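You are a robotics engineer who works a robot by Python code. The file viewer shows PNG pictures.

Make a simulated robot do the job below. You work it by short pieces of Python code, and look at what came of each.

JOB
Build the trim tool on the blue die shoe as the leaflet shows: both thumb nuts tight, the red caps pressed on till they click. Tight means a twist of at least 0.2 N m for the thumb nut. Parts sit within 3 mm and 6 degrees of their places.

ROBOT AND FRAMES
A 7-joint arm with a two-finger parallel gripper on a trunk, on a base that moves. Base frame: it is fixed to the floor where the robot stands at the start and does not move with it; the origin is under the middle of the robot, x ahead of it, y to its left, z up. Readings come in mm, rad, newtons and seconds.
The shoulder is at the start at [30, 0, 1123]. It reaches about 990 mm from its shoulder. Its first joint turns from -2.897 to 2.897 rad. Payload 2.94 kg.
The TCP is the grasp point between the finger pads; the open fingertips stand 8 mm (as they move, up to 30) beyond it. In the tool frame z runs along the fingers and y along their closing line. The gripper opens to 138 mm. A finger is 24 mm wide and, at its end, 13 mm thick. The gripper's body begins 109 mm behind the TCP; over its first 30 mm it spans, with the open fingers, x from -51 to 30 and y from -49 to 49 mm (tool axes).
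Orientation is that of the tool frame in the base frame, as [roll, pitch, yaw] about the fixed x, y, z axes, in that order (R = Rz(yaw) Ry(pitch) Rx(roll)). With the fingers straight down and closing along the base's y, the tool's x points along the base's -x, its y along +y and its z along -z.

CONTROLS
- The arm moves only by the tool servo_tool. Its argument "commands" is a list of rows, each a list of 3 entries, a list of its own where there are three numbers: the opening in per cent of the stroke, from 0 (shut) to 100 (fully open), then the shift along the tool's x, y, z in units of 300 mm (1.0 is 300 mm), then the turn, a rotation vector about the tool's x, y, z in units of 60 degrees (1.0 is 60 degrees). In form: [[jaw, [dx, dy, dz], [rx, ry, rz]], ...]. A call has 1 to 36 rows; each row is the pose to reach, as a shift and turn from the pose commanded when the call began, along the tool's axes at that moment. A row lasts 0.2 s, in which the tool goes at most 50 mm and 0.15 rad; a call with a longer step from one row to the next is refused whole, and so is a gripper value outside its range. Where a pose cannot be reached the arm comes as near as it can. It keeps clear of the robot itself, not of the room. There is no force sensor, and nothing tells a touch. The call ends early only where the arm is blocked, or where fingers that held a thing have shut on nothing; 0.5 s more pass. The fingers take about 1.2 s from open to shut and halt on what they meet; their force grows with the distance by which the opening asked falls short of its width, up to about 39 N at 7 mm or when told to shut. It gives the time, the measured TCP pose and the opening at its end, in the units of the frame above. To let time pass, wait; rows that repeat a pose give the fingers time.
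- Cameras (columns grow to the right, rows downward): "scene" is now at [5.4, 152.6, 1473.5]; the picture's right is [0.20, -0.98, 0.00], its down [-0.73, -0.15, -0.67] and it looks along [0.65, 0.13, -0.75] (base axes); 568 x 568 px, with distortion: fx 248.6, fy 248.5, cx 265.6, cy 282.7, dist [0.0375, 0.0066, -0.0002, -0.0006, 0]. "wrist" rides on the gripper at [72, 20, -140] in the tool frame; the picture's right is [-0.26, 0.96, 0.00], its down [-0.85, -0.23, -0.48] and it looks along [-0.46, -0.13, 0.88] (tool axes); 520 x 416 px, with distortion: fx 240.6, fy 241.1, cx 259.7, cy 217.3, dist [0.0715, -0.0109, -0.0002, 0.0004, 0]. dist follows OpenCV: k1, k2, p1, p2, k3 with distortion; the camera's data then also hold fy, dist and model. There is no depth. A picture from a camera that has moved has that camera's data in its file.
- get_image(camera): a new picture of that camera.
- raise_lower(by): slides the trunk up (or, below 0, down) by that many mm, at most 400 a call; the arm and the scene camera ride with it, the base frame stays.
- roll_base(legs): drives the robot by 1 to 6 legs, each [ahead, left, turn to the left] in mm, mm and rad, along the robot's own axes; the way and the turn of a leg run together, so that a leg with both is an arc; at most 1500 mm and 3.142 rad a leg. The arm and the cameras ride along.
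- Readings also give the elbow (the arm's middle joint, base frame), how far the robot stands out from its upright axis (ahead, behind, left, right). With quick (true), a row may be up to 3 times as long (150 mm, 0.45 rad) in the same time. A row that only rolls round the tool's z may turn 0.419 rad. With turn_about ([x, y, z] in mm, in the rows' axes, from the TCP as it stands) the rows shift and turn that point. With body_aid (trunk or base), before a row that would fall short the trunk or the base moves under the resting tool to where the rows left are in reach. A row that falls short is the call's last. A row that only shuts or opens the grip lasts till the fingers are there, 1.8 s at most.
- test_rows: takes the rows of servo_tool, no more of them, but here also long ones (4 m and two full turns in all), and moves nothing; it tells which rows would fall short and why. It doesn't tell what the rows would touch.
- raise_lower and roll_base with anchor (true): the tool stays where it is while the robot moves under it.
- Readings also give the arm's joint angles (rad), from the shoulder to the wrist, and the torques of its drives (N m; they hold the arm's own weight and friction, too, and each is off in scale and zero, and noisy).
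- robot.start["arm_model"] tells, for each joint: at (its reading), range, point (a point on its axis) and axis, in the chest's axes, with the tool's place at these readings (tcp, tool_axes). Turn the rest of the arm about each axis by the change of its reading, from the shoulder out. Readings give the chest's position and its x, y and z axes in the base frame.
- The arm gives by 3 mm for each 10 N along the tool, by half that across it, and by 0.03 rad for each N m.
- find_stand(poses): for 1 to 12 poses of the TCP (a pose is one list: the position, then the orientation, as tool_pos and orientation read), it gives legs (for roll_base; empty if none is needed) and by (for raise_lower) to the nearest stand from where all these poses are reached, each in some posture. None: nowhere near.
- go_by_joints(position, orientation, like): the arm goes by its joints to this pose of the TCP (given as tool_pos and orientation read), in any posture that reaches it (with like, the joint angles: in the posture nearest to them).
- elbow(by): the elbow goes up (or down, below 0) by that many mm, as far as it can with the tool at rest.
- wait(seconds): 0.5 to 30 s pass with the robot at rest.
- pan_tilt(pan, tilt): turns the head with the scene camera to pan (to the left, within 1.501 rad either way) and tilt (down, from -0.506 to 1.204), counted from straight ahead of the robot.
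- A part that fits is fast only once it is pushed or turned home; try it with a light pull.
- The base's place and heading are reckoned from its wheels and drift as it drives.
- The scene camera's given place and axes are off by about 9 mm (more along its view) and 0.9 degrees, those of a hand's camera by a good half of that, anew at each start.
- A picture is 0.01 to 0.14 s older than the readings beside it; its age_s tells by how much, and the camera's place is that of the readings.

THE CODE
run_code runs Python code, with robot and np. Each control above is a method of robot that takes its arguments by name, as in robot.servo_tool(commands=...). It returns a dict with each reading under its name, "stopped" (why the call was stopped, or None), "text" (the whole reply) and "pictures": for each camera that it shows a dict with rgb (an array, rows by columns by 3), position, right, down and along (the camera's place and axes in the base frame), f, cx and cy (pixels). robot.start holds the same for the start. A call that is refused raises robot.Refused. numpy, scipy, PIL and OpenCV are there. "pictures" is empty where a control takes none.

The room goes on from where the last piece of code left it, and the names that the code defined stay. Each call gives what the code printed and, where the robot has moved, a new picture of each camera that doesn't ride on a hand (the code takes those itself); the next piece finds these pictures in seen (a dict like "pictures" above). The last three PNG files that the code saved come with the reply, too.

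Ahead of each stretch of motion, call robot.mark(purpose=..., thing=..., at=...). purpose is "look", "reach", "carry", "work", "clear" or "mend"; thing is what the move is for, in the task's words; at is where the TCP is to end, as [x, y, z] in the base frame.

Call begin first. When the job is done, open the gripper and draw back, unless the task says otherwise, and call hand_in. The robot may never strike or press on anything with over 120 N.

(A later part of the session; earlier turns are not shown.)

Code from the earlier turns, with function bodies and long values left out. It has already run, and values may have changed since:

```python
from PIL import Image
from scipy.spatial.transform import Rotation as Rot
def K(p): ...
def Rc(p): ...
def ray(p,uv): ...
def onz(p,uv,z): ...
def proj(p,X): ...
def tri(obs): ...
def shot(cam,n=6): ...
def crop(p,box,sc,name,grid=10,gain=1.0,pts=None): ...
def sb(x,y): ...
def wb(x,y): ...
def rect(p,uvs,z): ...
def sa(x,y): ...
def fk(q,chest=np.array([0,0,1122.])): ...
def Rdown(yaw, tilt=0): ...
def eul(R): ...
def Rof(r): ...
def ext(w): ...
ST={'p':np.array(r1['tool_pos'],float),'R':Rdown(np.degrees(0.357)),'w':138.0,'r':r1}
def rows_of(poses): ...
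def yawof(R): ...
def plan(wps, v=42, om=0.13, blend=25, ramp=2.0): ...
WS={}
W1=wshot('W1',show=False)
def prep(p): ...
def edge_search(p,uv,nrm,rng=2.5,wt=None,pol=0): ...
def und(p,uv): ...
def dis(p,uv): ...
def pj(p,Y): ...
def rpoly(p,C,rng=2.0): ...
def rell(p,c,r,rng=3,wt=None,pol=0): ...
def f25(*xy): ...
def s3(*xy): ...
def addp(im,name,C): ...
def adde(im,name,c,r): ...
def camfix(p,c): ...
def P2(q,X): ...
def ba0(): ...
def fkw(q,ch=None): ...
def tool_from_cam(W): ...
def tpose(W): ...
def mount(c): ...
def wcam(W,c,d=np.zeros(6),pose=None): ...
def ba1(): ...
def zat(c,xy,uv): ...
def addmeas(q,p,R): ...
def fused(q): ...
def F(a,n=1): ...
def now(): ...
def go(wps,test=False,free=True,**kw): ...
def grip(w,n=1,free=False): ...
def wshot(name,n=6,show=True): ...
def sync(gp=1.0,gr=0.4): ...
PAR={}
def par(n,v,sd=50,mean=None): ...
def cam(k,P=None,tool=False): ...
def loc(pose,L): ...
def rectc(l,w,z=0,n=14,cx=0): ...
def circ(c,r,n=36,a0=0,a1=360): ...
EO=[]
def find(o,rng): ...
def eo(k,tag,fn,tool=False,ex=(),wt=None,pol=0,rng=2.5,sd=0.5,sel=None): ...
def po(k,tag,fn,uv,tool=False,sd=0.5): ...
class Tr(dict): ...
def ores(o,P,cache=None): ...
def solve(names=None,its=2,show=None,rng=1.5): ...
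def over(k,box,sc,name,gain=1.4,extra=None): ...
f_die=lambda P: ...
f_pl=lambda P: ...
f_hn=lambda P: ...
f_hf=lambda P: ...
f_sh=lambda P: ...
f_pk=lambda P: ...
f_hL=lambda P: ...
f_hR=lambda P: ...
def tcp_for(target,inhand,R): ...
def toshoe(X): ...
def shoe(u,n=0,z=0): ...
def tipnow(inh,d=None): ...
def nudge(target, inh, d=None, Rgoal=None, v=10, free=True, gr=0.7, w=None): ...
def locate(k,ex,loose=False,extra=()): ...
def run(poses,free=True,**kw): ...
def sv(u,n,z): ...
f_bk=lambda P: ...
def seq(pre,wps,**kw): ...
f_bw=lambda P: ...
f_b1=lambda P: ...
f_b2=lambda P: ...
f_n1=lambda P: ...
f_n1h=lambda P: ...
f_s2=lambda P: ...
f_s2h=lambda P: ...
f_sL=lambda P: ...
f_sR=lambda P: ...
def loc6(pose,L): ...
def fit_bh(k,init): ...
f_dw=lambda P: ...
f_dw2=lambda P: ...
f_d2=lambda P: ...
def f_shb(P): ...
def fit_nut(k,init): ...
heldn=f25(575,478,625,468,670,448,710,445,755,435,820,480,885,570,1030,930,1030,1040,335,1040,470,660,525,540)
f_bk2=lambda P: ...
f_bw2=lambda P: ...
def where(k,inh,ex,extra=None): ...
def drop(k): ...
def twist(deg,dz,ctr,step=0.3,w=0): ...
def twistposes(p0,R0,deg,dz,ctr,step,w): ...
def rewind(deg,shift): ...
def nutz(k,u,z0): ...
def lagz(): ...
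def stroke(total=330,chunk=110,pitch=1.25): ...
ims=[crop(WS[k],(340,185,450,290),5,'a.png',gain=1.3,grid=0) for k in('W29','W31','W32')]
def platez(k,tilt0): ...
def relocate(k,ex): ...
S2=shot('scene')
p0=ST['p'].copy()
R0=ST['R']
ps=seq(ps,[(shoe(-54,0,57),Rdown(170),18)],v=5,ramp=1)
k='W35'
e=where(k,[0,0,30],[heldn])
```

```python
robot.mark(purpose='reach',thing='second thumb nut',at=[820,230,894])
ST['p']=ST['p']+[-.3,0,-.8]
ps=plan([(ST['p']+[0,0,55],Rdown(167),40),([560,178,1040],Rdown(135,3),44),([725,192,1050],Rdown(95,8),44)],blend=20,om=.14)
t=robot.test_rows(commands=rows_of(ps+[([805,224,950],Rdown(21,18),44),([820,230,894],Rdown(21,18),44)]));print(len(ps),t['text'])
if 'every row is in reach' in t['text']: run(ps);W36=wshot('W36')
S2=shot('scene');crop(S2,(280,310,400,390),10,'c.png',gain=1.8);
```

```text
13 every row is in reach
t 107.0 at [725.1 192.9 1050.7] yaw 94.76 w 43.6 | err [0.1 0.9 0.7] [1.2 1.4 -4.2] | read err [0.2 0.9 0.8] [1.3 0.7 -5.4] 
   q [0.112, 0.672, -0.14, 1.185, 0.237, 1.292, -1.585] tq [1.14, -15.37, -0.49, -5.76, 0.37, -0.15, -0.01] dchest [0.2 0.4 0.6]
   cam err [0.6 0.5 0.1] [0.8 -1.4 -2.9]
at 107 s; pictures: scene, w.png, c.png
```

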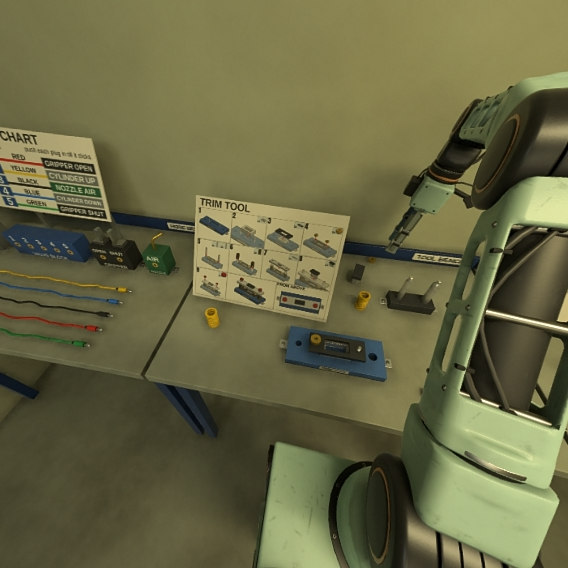

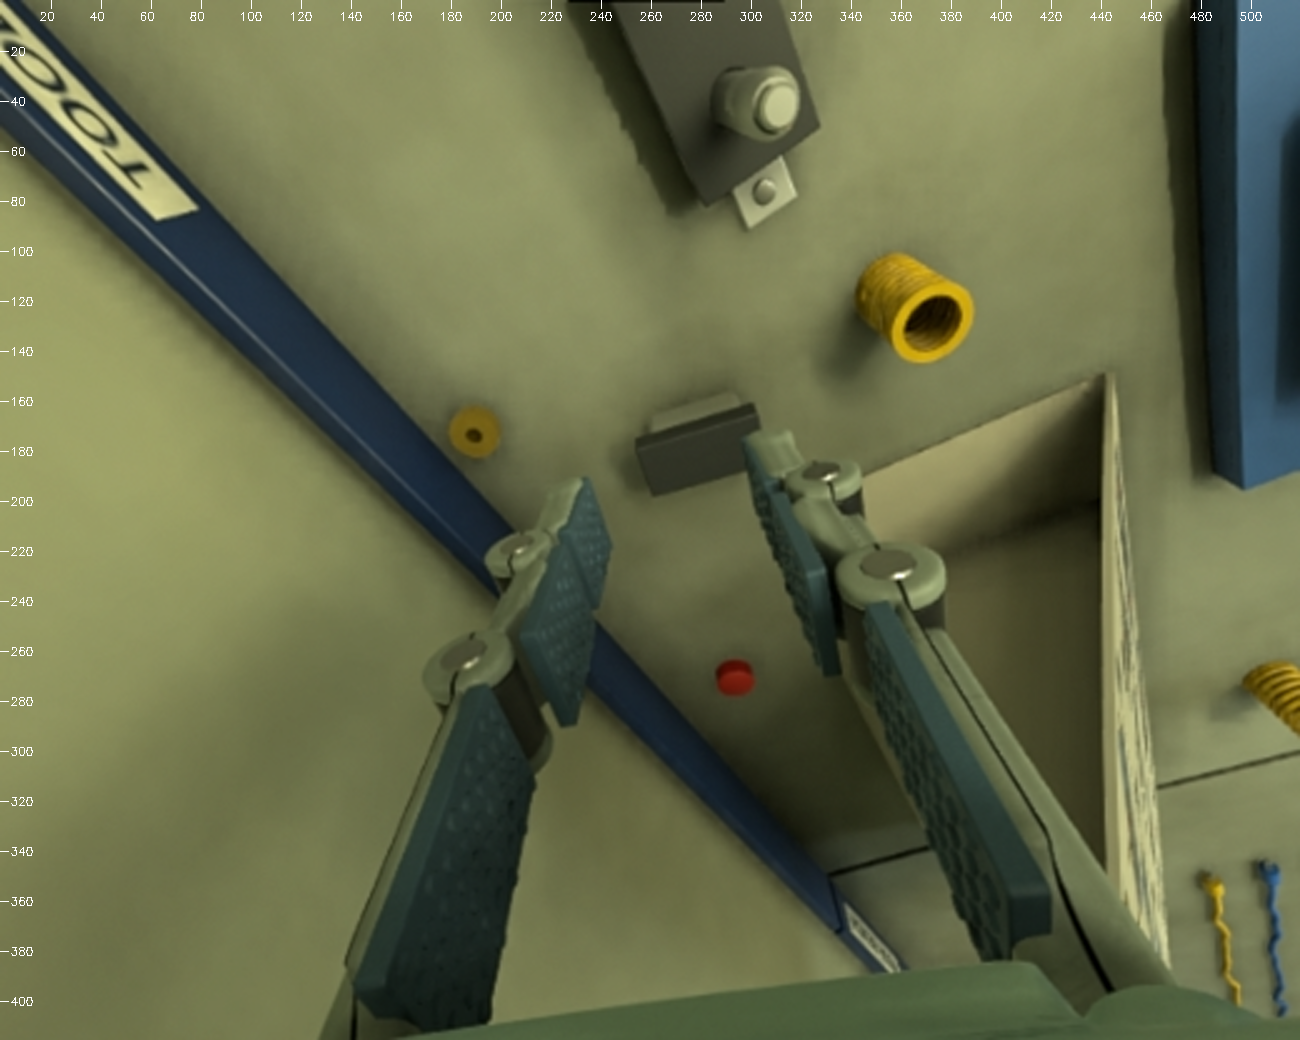

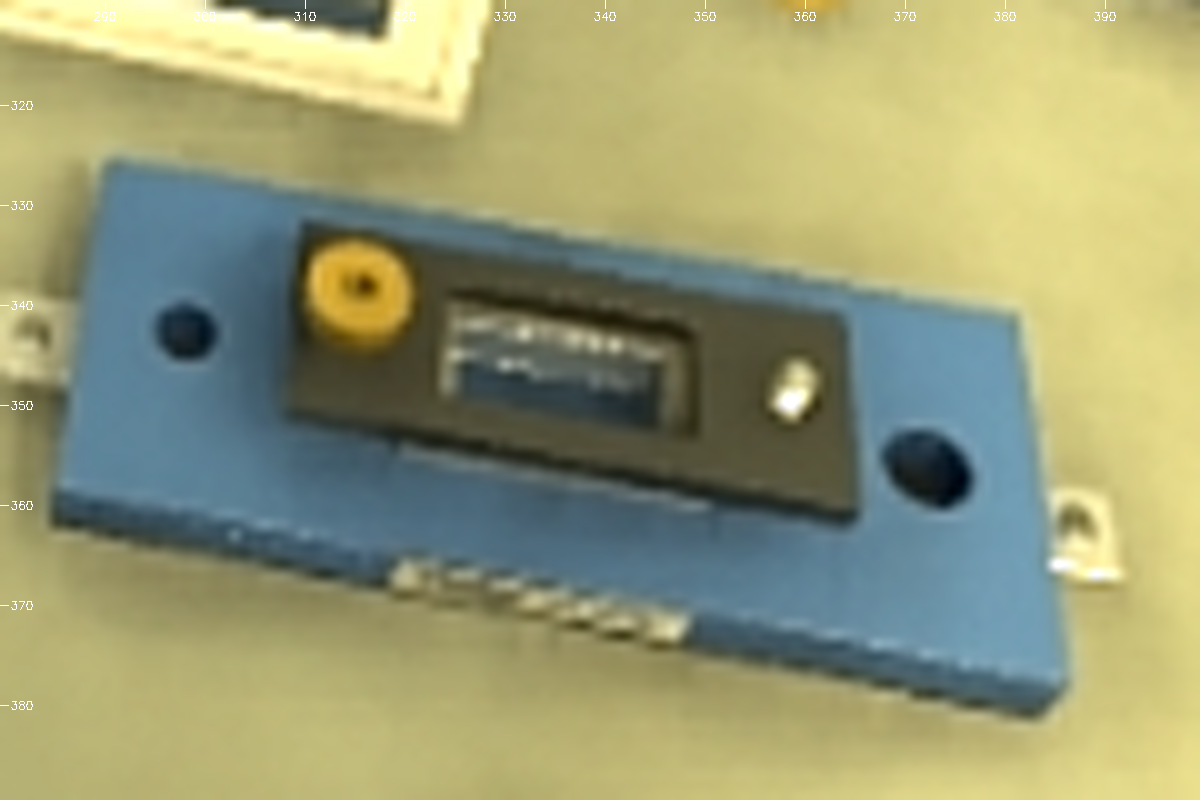

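```python
c=cam('W36');c1=cam('W1');cs1=cam('S1')
U=sv(1,0,0);N=-sv(0,1,0)
def un(X): return 'u %.1f n %.1f z %.1f'%(X@U,X@N,X[2])
for n,uv,z in[('cap2',(736,682),876),('nut2',(474,436),873.2),('rail a',(300,318),860),('rail b',(800,843),860),('leaf corner',(1108,375),860),('side base',(870,473),860),('far panel back',(1098,500),860),('seam',(900,855),860),('spring1',(933,319),913.1),('post s',(779,104),971.5)]:
    X=onz(c,f25(*uv)[0],z);print(n,F(X),un(X))
print('leaf top R',un(np.array([646.8,314.4,1117.7])),'L',un(np.array([517.4,721.1,1116.7])))
# rail top from W1 and S1 at the joint between benches
for a,b in[((597,808),(1117,266)),((598,843),(1141,232)),((598,858),(1147,229))]:
    X,e_=tri([(c1,f25(*a)[0]),(cs1,s3(*b)[0])]);print(un(X),e_)
crop(W36,(230,140,480,400),5,'a.png',gain=2.0);crop(W1,(200,300,340,360),9,'b.png',gain=2.0);crop(W36,(0,0,220,230),5,'c.png',gain=1.8);
```

```text
cap2 [711.0 453.3 876.0] u 168.5 n 826.2 z 876.0
nut2 [830.1 231.8 873.2] u -80.9 n 858.0 z 873.2
rail a [894.0 163.8 860.0] u -167.4 n 893.4 z 860.0
rail b [671.8 719.4 860.0] u 431.0 n 884.9 z 860.0
leaf corner [497.5 269.1 860.0] u 73.0 n 560.9 z 860.0
side base [615.7 304.4 860.0] u 63.6 n 683.8 z 860.0
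far panel back [482.4 350.5 860.0] u 154.4 n 575.9 z 860.0
seam [574.1 761.3 860.0] u 505.1 n 808.7 z 860.0
spring1 [611.3 201.0 913.1] u -31.4 n 642.7 z 913.1
post s [681.7 115.2 971.5] u -136.7 n 677.7 z 971.5
leaf top R u 61.8 n 716.5 z 1117.7 L u 487.9 n 741.4 z 1116.7
u -426.9 n 905.4 z 844.1 [array([0. , 0.2]), array([-0. ,  0.1])]
u -417.3 n 897.3 z 896.9 [array([0.3, 2.2]), array([-0.4,  1.4])]
u -415.9 n 894.4 z 909.3 [array([0. , 0.2]), array([-0.1,  0.1])]
at 107 s; pictures: a.png, b.png, c.png
```

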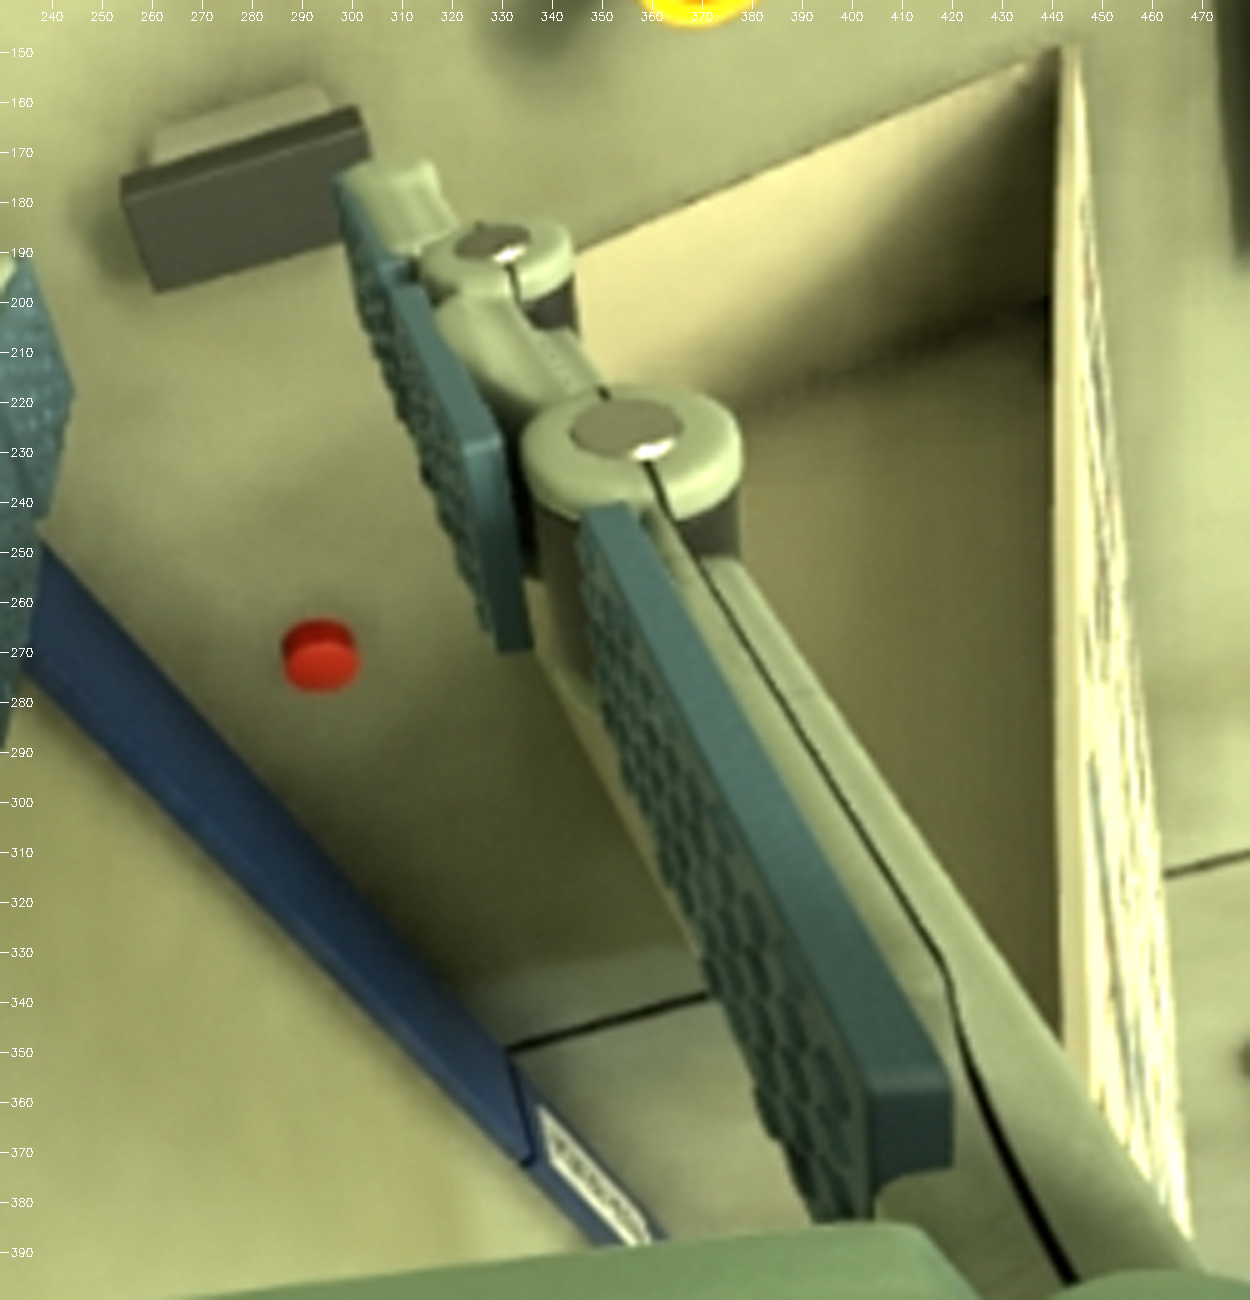

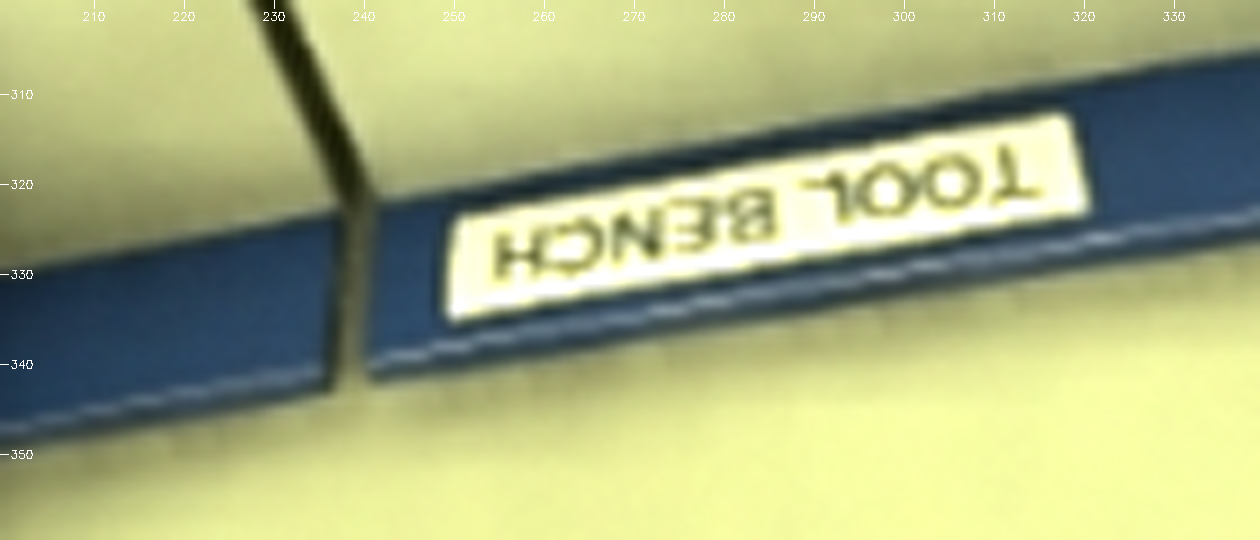

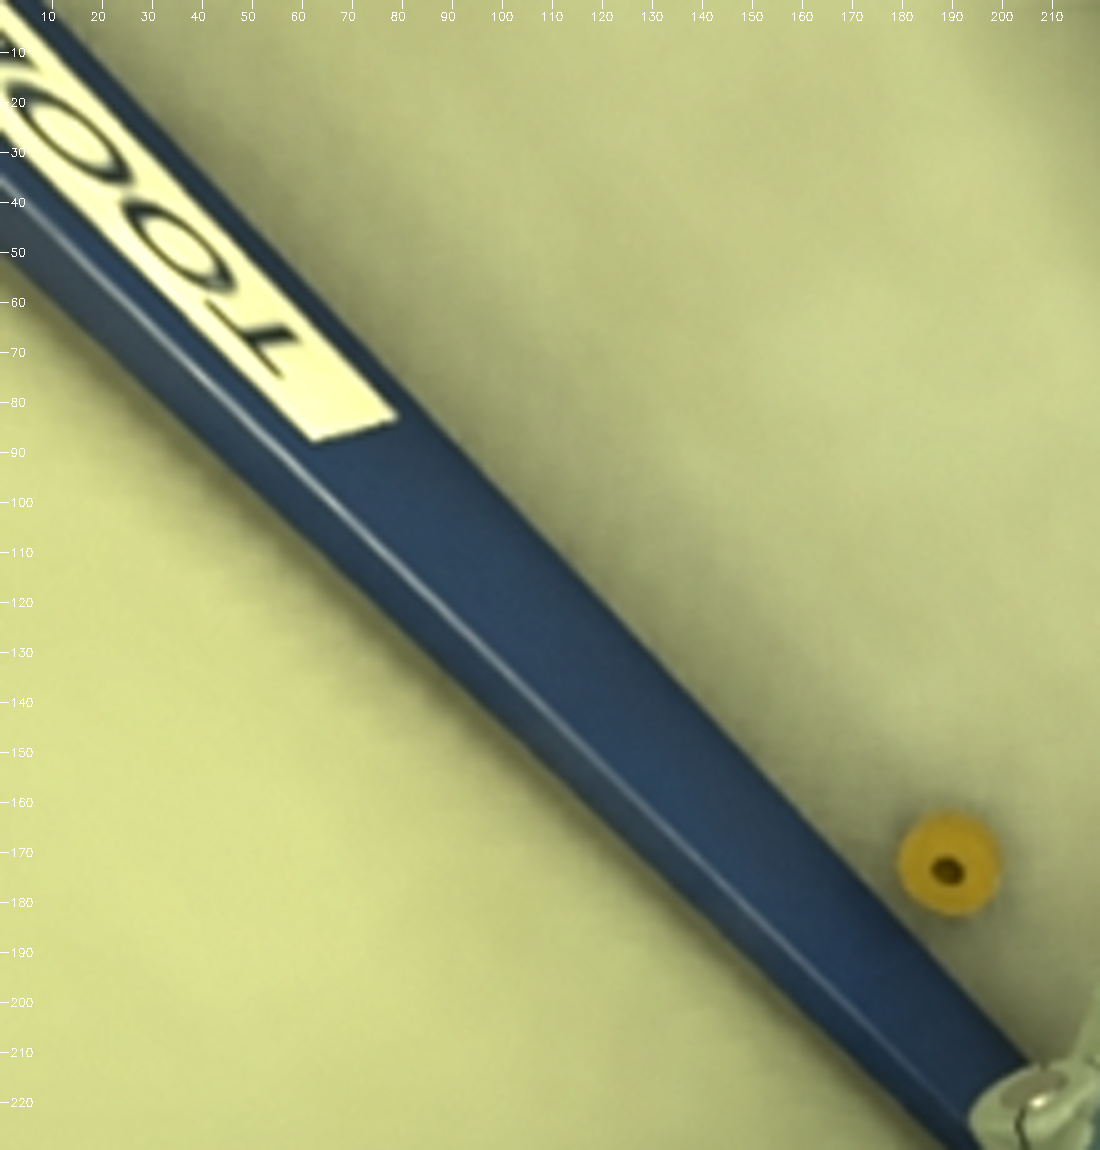

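```python
par('n2',[830,231.8,873.2],[5,5,.3]);f_n2h=lambda P:circ(P['n2'],P['nuts'][1],24);eo('W36','n2h',f_n2h)
Rn=Rdown(21,18);pg=tcp_for([830,231.8,868],[0,0,27.3],Rn)
sync(.3,.25)
go([(pg-Rn[:,2]*85,Rdown(28,17),42),(pg-Rn[:,2]*30,Rn,42)],blend=18,om=.14)
W37=wshot('W37');k='W37'
eo(k,'n2h',f_n2h,rng=3);eo(k,'n2',lambda P:circ(P['n2'],P['nuts'][0],20,-50,90),rng=3);solve(['n2','dW36','dW37'],its=3,show=['n2','dW36','dW37'])
over(k,(220,140,320,240),9,'a.png',gain=1.8)
```

```text
t 109.8 at [814.8 225.2 923.2] yaw 21.26 w 43.6 | err [1.3 -0.2 0.7] [-1.1 0.0 4.6] | read err [1.2 0.0 0.8] [-0.6 -0.1 3.9] 
   q [-0.089, 0.887, -0.384, 1.262, 0.49, 0.766, -0.44] tq [0.67, -16.81, -1.58, -5.6, 0.14, -0.69, -0.02] dchest [0.3 0.4 0.5]
   cam err [1.3 -0.5 1.0] [-2.5 1.1 6.7]
median res px 0.10
  n2 [830.23 231.86 873.29] +- [0.34 0.27 0.29]
  dW36 [0.14 0.02 0.06 0.06 -0.28 -0.03] +- [0.26 0.25 0.29 0.85 0.85 0.88]
  dW37 [-0.14 -0.02 -0.15 -0.03 0.11 0.00] +- [0.26 0.25 0.27 0.90 0.89 0.90]
at 110 s; pictures: scene, w.png, a.png
```

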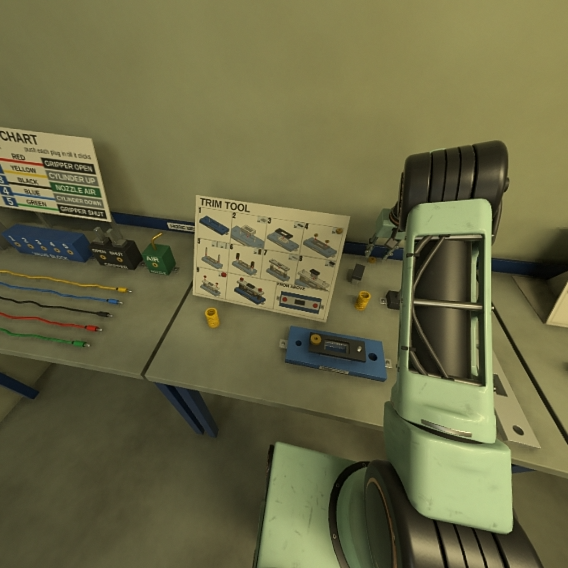

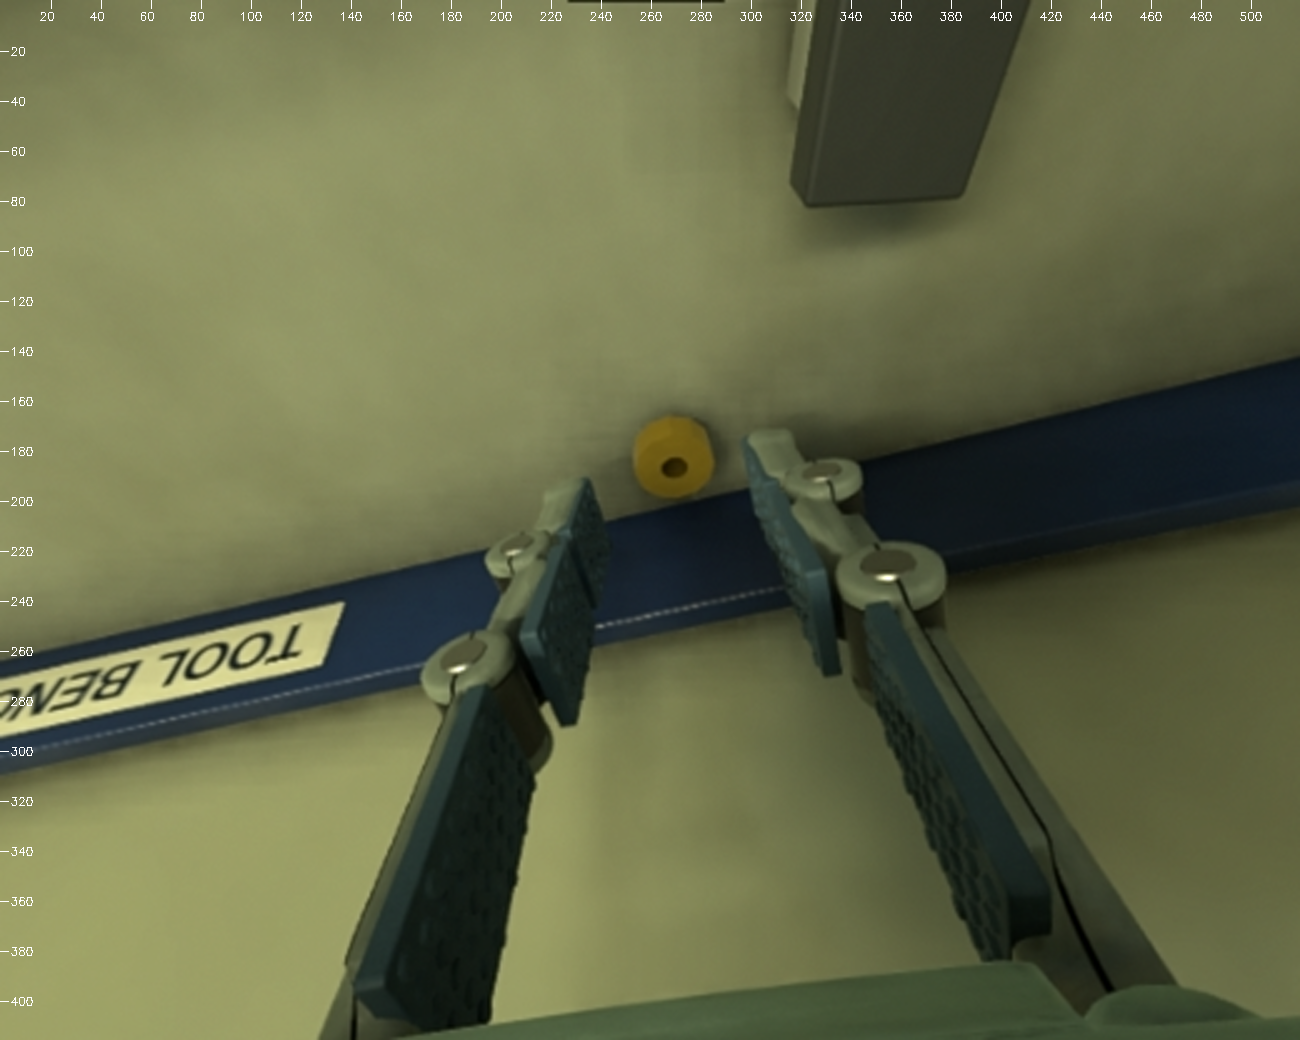

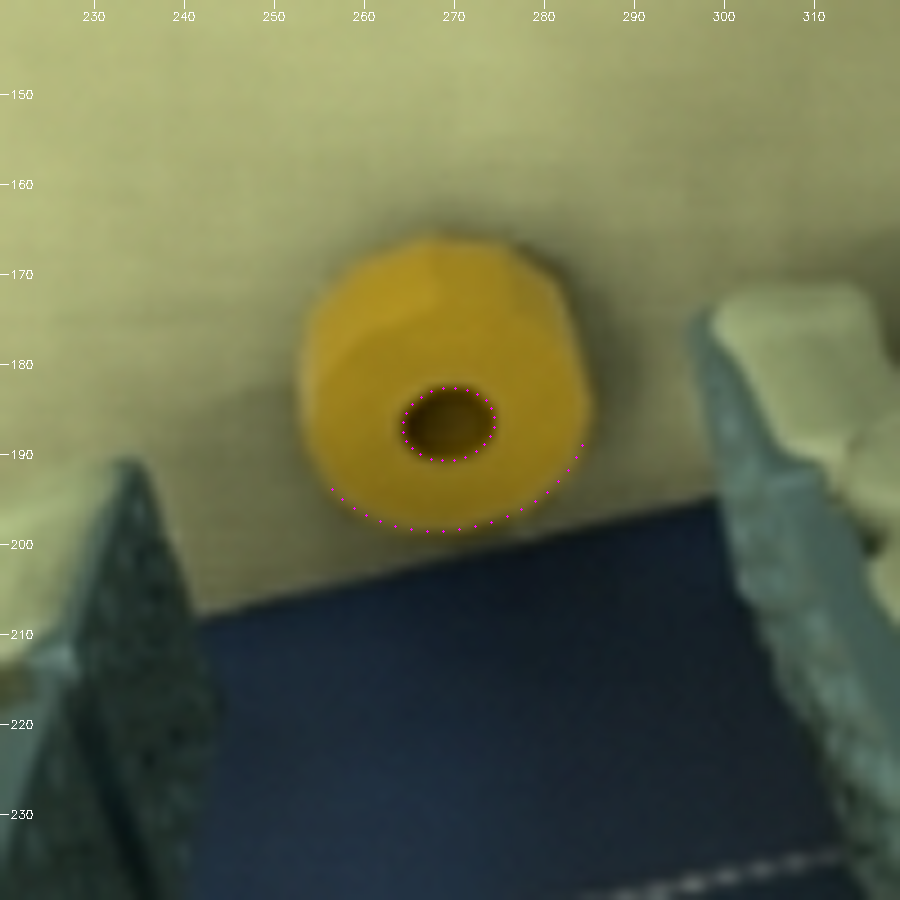

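```python
p,R=cam('W37')['T'];pg=tcp_for(np.r_[PAR['n2'][:2],868],[0,0,27.2],Rn)
go([(ST['p']+pg-p,ST['R'],38)],v=14,ramp=1.5)
r=grip(0);W38=wshot('W38',show=False);p,R=now()
RN=R.T.copy()   # nut's axes in the tool frame
def fit_nut2(k,init):
    par('nh',init,[1,1,.5]);EO[:]=[o for o in EO if not o['tag'].startswith('nh')]
    eo(k,'nh0',lambda P:P['nh']+circ([0,0,0],P['nuts'][1],24)@RN.T,tool=True,rng=3);eo(k,'nh1',lambda P:P['nh']+circ([0,0,0],P['nuts'][0],20,-30,70)@RN.T,tool=True,rng=3);solve(['nh'],its=3)
print(R.T@(PAR['n2']-p));fit_nut2('W38',R.T@(PAR['n2']-p));over('W38',(220,160,320,260),9,'a.png',gain=1.8)
```

```text
t 111.0 at [821.8 230.9 894.3] yaw 21.29 w 37.7 | err [0.6 1.7 1.1] [0.1 0.5 5.1] | read err [0.2 1.4 1.4] [-0.6 -0.1 3.9] 
   q [-0.094, 0.955, -0.394, 1.227, 0.534, 0.742, -0.457] tq [0.79, -16.31, -1.46, -5.68, 0.27, -0.65, 0.02] dchest [0.3 0.3 1.0]
t 111.8 at [821.8 230.9 894.3] yaw 21.29 w 25.7 | err [0.6 1.7 1.1] [0.1 0.5 5.1] | read err [0.2 1.6 1.0] [-0.6 -0.1 3.9] 
   q [-0.094, 0.955, -0.394, 1.227, 0.534, 0.742, -0.457] tq [0.49, -16.96, -1.77, -6.06, 0.24, -0.66, 0.08] dchest [0.3 0.4 0.9]
   cam err [0.1 0.9 1.3] [-1.8 2.1 7.5]
[-1.3 -2.2 22.5]
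median res px 0.10
  nh [-1.86 -0.06 22.32] +- [0.25 0.11 0.47]
at 112 s; pictures: scene, a.png
```

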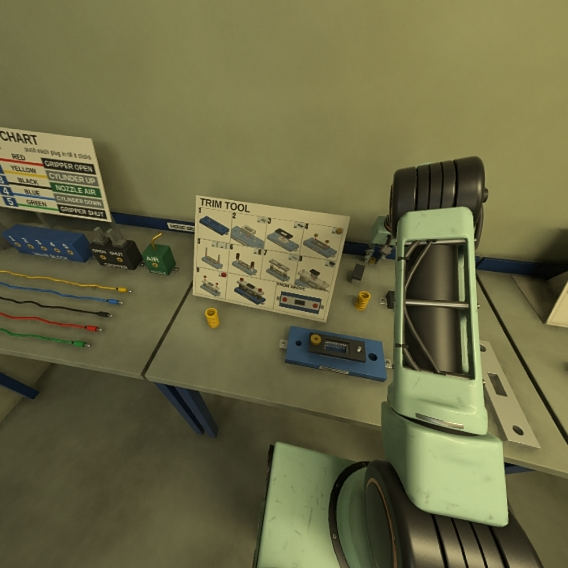

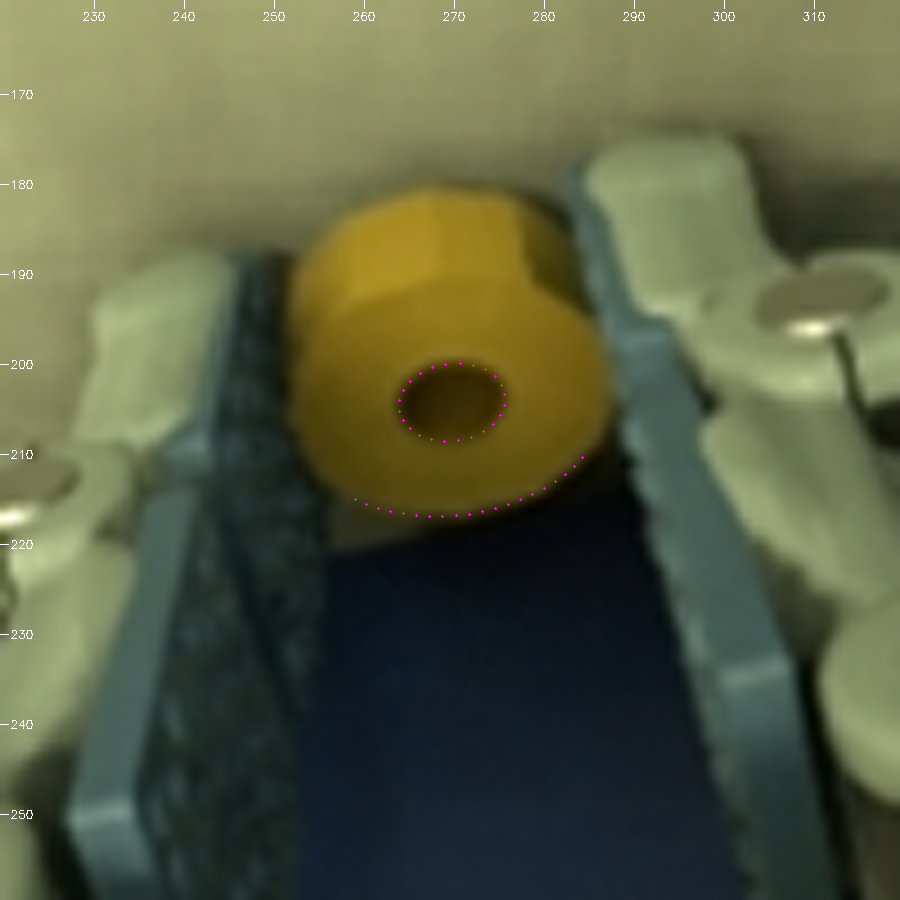

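```python
inh=PAR['nh']+RN@np.array([0,0,-12.5]);Rt=Rot.from_euler('z',160,degrees=True).as_matrix()@RN.T;pt=tcp_for(shoe(-53.9,0,39),inh,Rt)
robot.mark(purpose='carry',thing='second thumb nut',at=[float(v) for v in pt-[0,0,10]])
ps=plan([(ST['p']-Rn[:,2]*120,Rdown(30,18),0),(pt+[20,2,55],Rdown(172,18),0),(pt+[0,0,25],Rt,0),(pt,Rt,0)],blend=15,om=.14)
t=robot.test_rows(commands=rows_of(ps));print(len(ps),t['text'])
if 'every row is in reach' in t['text']:
    run(ps);e=where('W39',inh,[heldn]);crop(WS['W39'],(0,0,520,416),2.5,'w.png',grid=20,gain=1.3)
    fit_nut2('W39',PAR['nh']);over('W39',(220,160,320,260),9,'a.png',gain=1.5)
```

```text
25 every row is in reach
t 117.3 at [446.2 162.7 951.6] yaw -178.57 w 25.7 | err [-0.5 -0.6 -0.8] [0.3 -3.0 2.3] | read err [-0.4 -0.5 -0.4] [-0.3 -1.8 1.6] 
   q [0.251, 0.332, 0.187, 2.101, 0.024, 1.014, -2.89] tq [0.29, -9.08, 0.59, -4.47, 0.02, 0.4, 0.11] dchest [0.3 0.4 0.5]
   cam err [-0.7 -0.9 0.3] [1.7 -4.7 1.7]
median res px 0.09
  dW39 [0.68 -0.17 0.57 0.26 0.31 0.64] +- [0.16 0.16 0.26 1.45 1.88 1.10]
  IN SHOE [-54.81 0.17 39.18] yaw -178.5 tilt [-305.4 -7.1]
median res px 0.10
  nh [-1.74 -0.05 22.33] +- [0.24 0.11 0.46]
at 117 s; pictures: scene, w.png, a.png
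```

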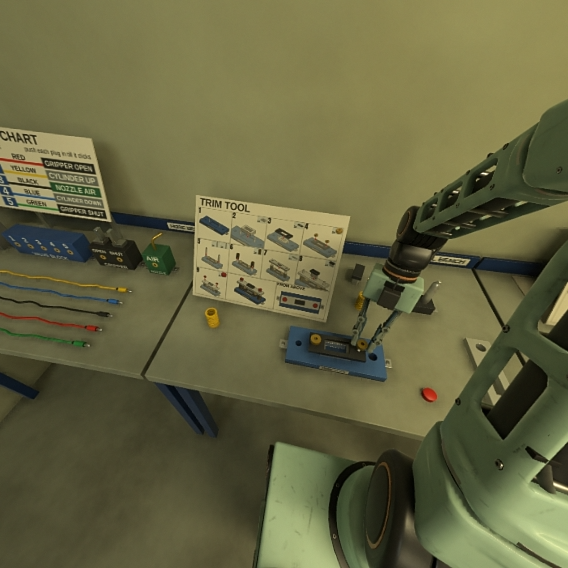

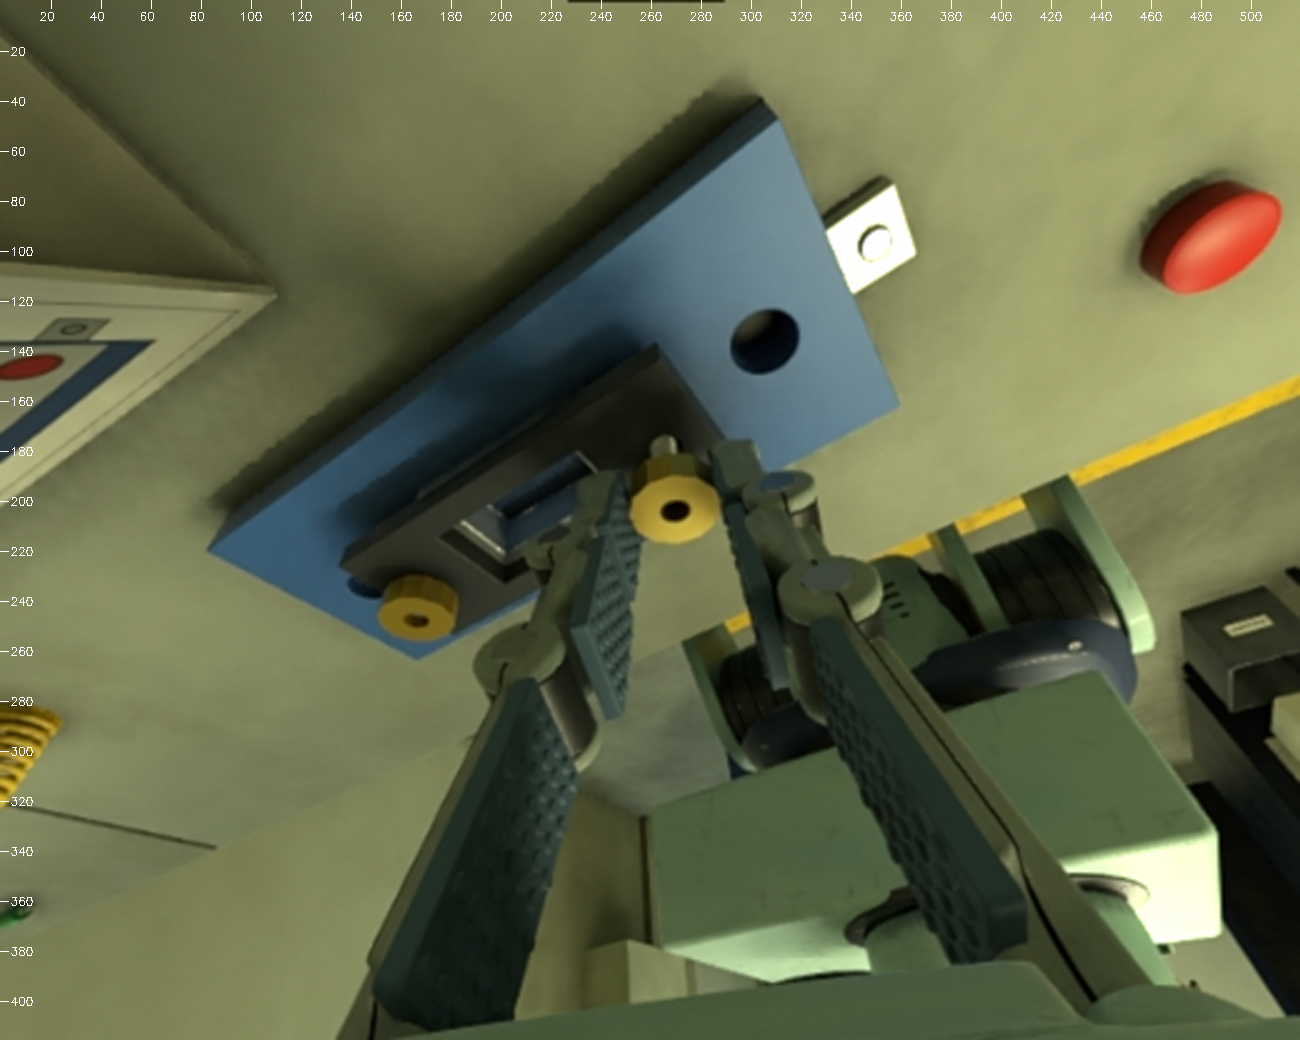

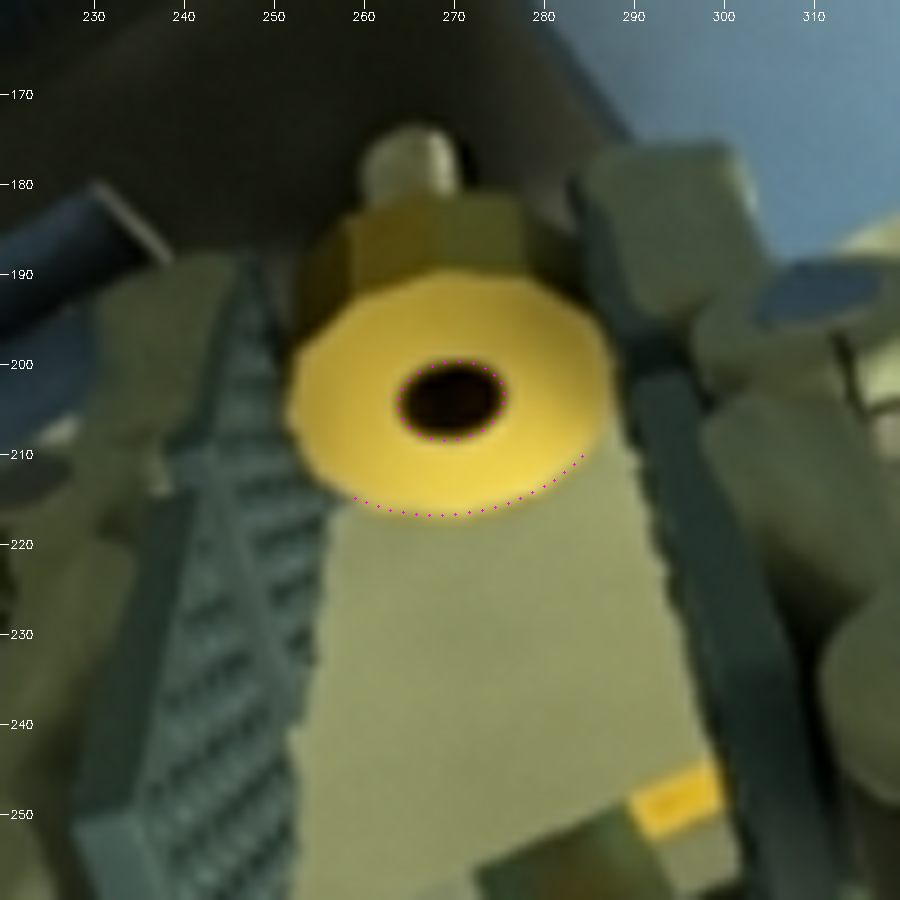

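```python
drop('W39');p0=ST['p'].copy();R0=ST['R']
go([(p0+sv(.9,-.1,-2),R0,0),(p0+sv(.9,-.1,-11.3),R0,0)],v=3.5,blend=0,ramp=1,free=False)
e=where('W40',inh,[heldn]);fit_nut2('W40',PAR['nh']);over('W40',(220,160,320,260),9,'a.png',gain=1.5);drop('W40')
```

```text
t 118.5 at [445.7 163.0 943.0] yaw -178.65 w 25.7 | err [-0.8 -1.2 1.8] [-2.3 -0.2 1.0] | read err [0.2 -0.5 2.7] [-2.2 0.2 2.2] 
   q [0.248, 0.353, 0.187, 2.105, 0.019, 0.993, -2.883] tq [-1.18, -8.26, 1.35, -4.56, 0.93, -0.45, 0.08] dchest [0.1 0.1 0.5]
   cam err [-0.4 -0.4 2.4] [-0.7 -1.3 0.4]
median res px 0.11
  dW40 [0.93 0.40 0.15 0.64 0.06 0.61] +- [0.15 0.15 0.25 1.41 1.87 1.11]
  IN SHOE [-53.82 0.07 29.68] yaw -178.6 tilt [-308.4 -9.3]
median res px 0.10
  nh [-1.71 -0.06 22.29] +- [0.24 0.11 0.46]
at 119 s; pictures: scene, a.png
```

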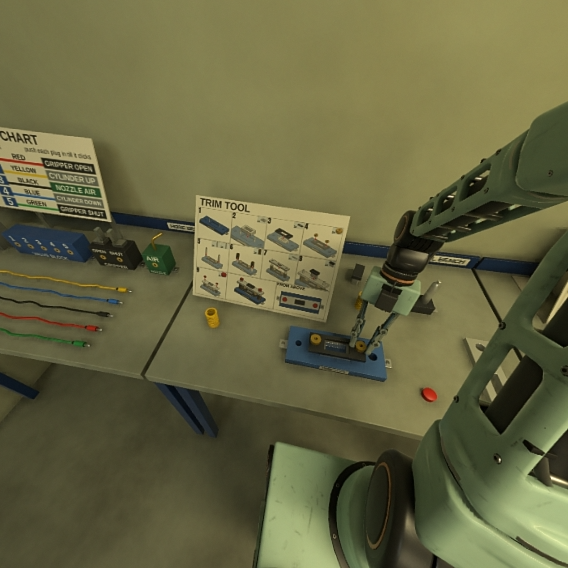

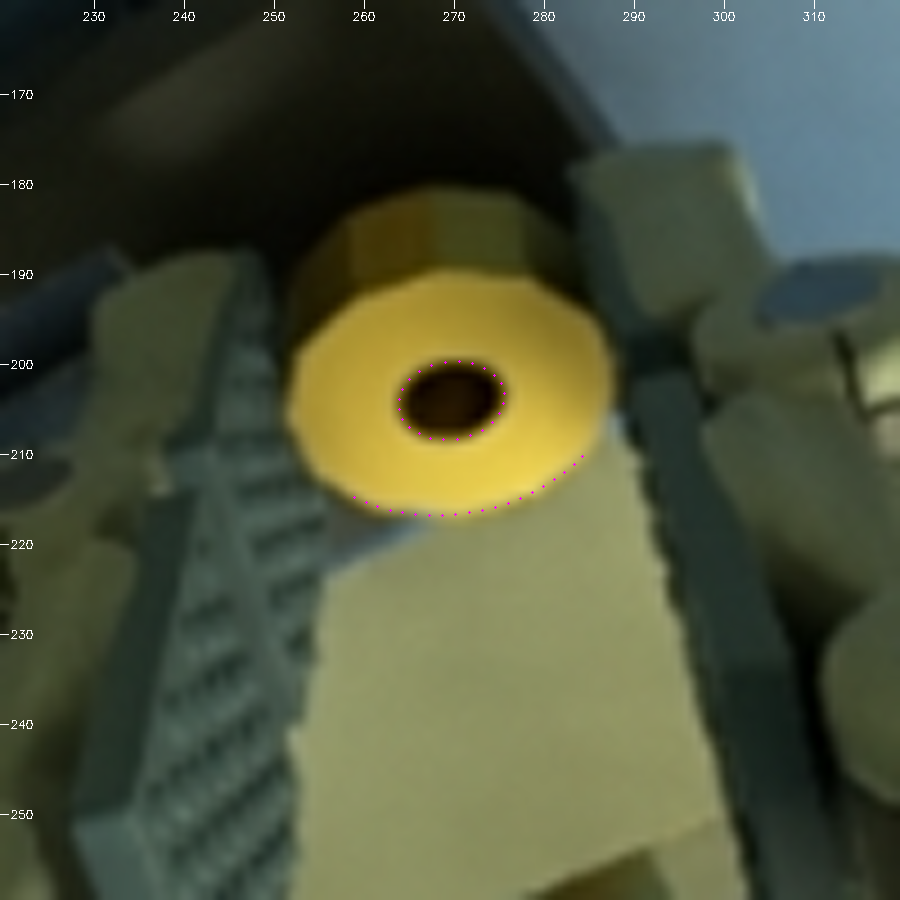

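```python
robot.mark(purpose='work',thing='second thumb nut',at=[float(v) for v in shoe(-53.9,0,57)])
p0=ST['p']+sv(-.4,0,1.5);R0=ST['R']
ps=seq([(p0,R0,38),(p0,R0,38)],[(shoe(-53.7,0,62.5),Rdown(188),38)],v=10,om=.12,ramp=1.2)
t=robot.test_rows(commands=rows_of(ps));print(len(ps),t['text'])
run(ps,free=False)
k='W41';e=where(k,[0,0,30],[heldn]);nutz(k,-53.9,41.3);drop(k);crop(WS[k],(220,160,320,245),8,'a.png',gain=1.3);
```

```text
6 every row is in reach
t 120.0 at [437.4 162.5 942.8] yaw -171.71 w 38.4 | err [-0.7 -0.8 0.0] [1.7 -1.6 5.1] | read err [-0.0 -0.2 0.6] [2.6 0.4 6.4] 
   q [0.222, 0.127, 0.215, 2.379, -0.044, 0.637, -2.902] tq [0.71, -6.65, 0.11, -4.79, 0.02, -0.2, -0.04] dchest [-0.5 0.6 0.4]
   cam err [-0.5 -0.1 0.8] [2.5 -1.0 5.8]
median res px 0.14
  dW41 [0.24 0.46 0.83 0.21 0.22 0.90] +- [0.14 0.17 0.25 1.66 1.89 0.94]
  IN SHOE [-53.87 0.47 33.34] yaw -171.7 tilt [1.4 1.9]
median res px 0.05
  nz [42.13 0.00 -0.00] +- [0.39 0.10 0.14]
at 120 s; pictures: scene, a.png
```

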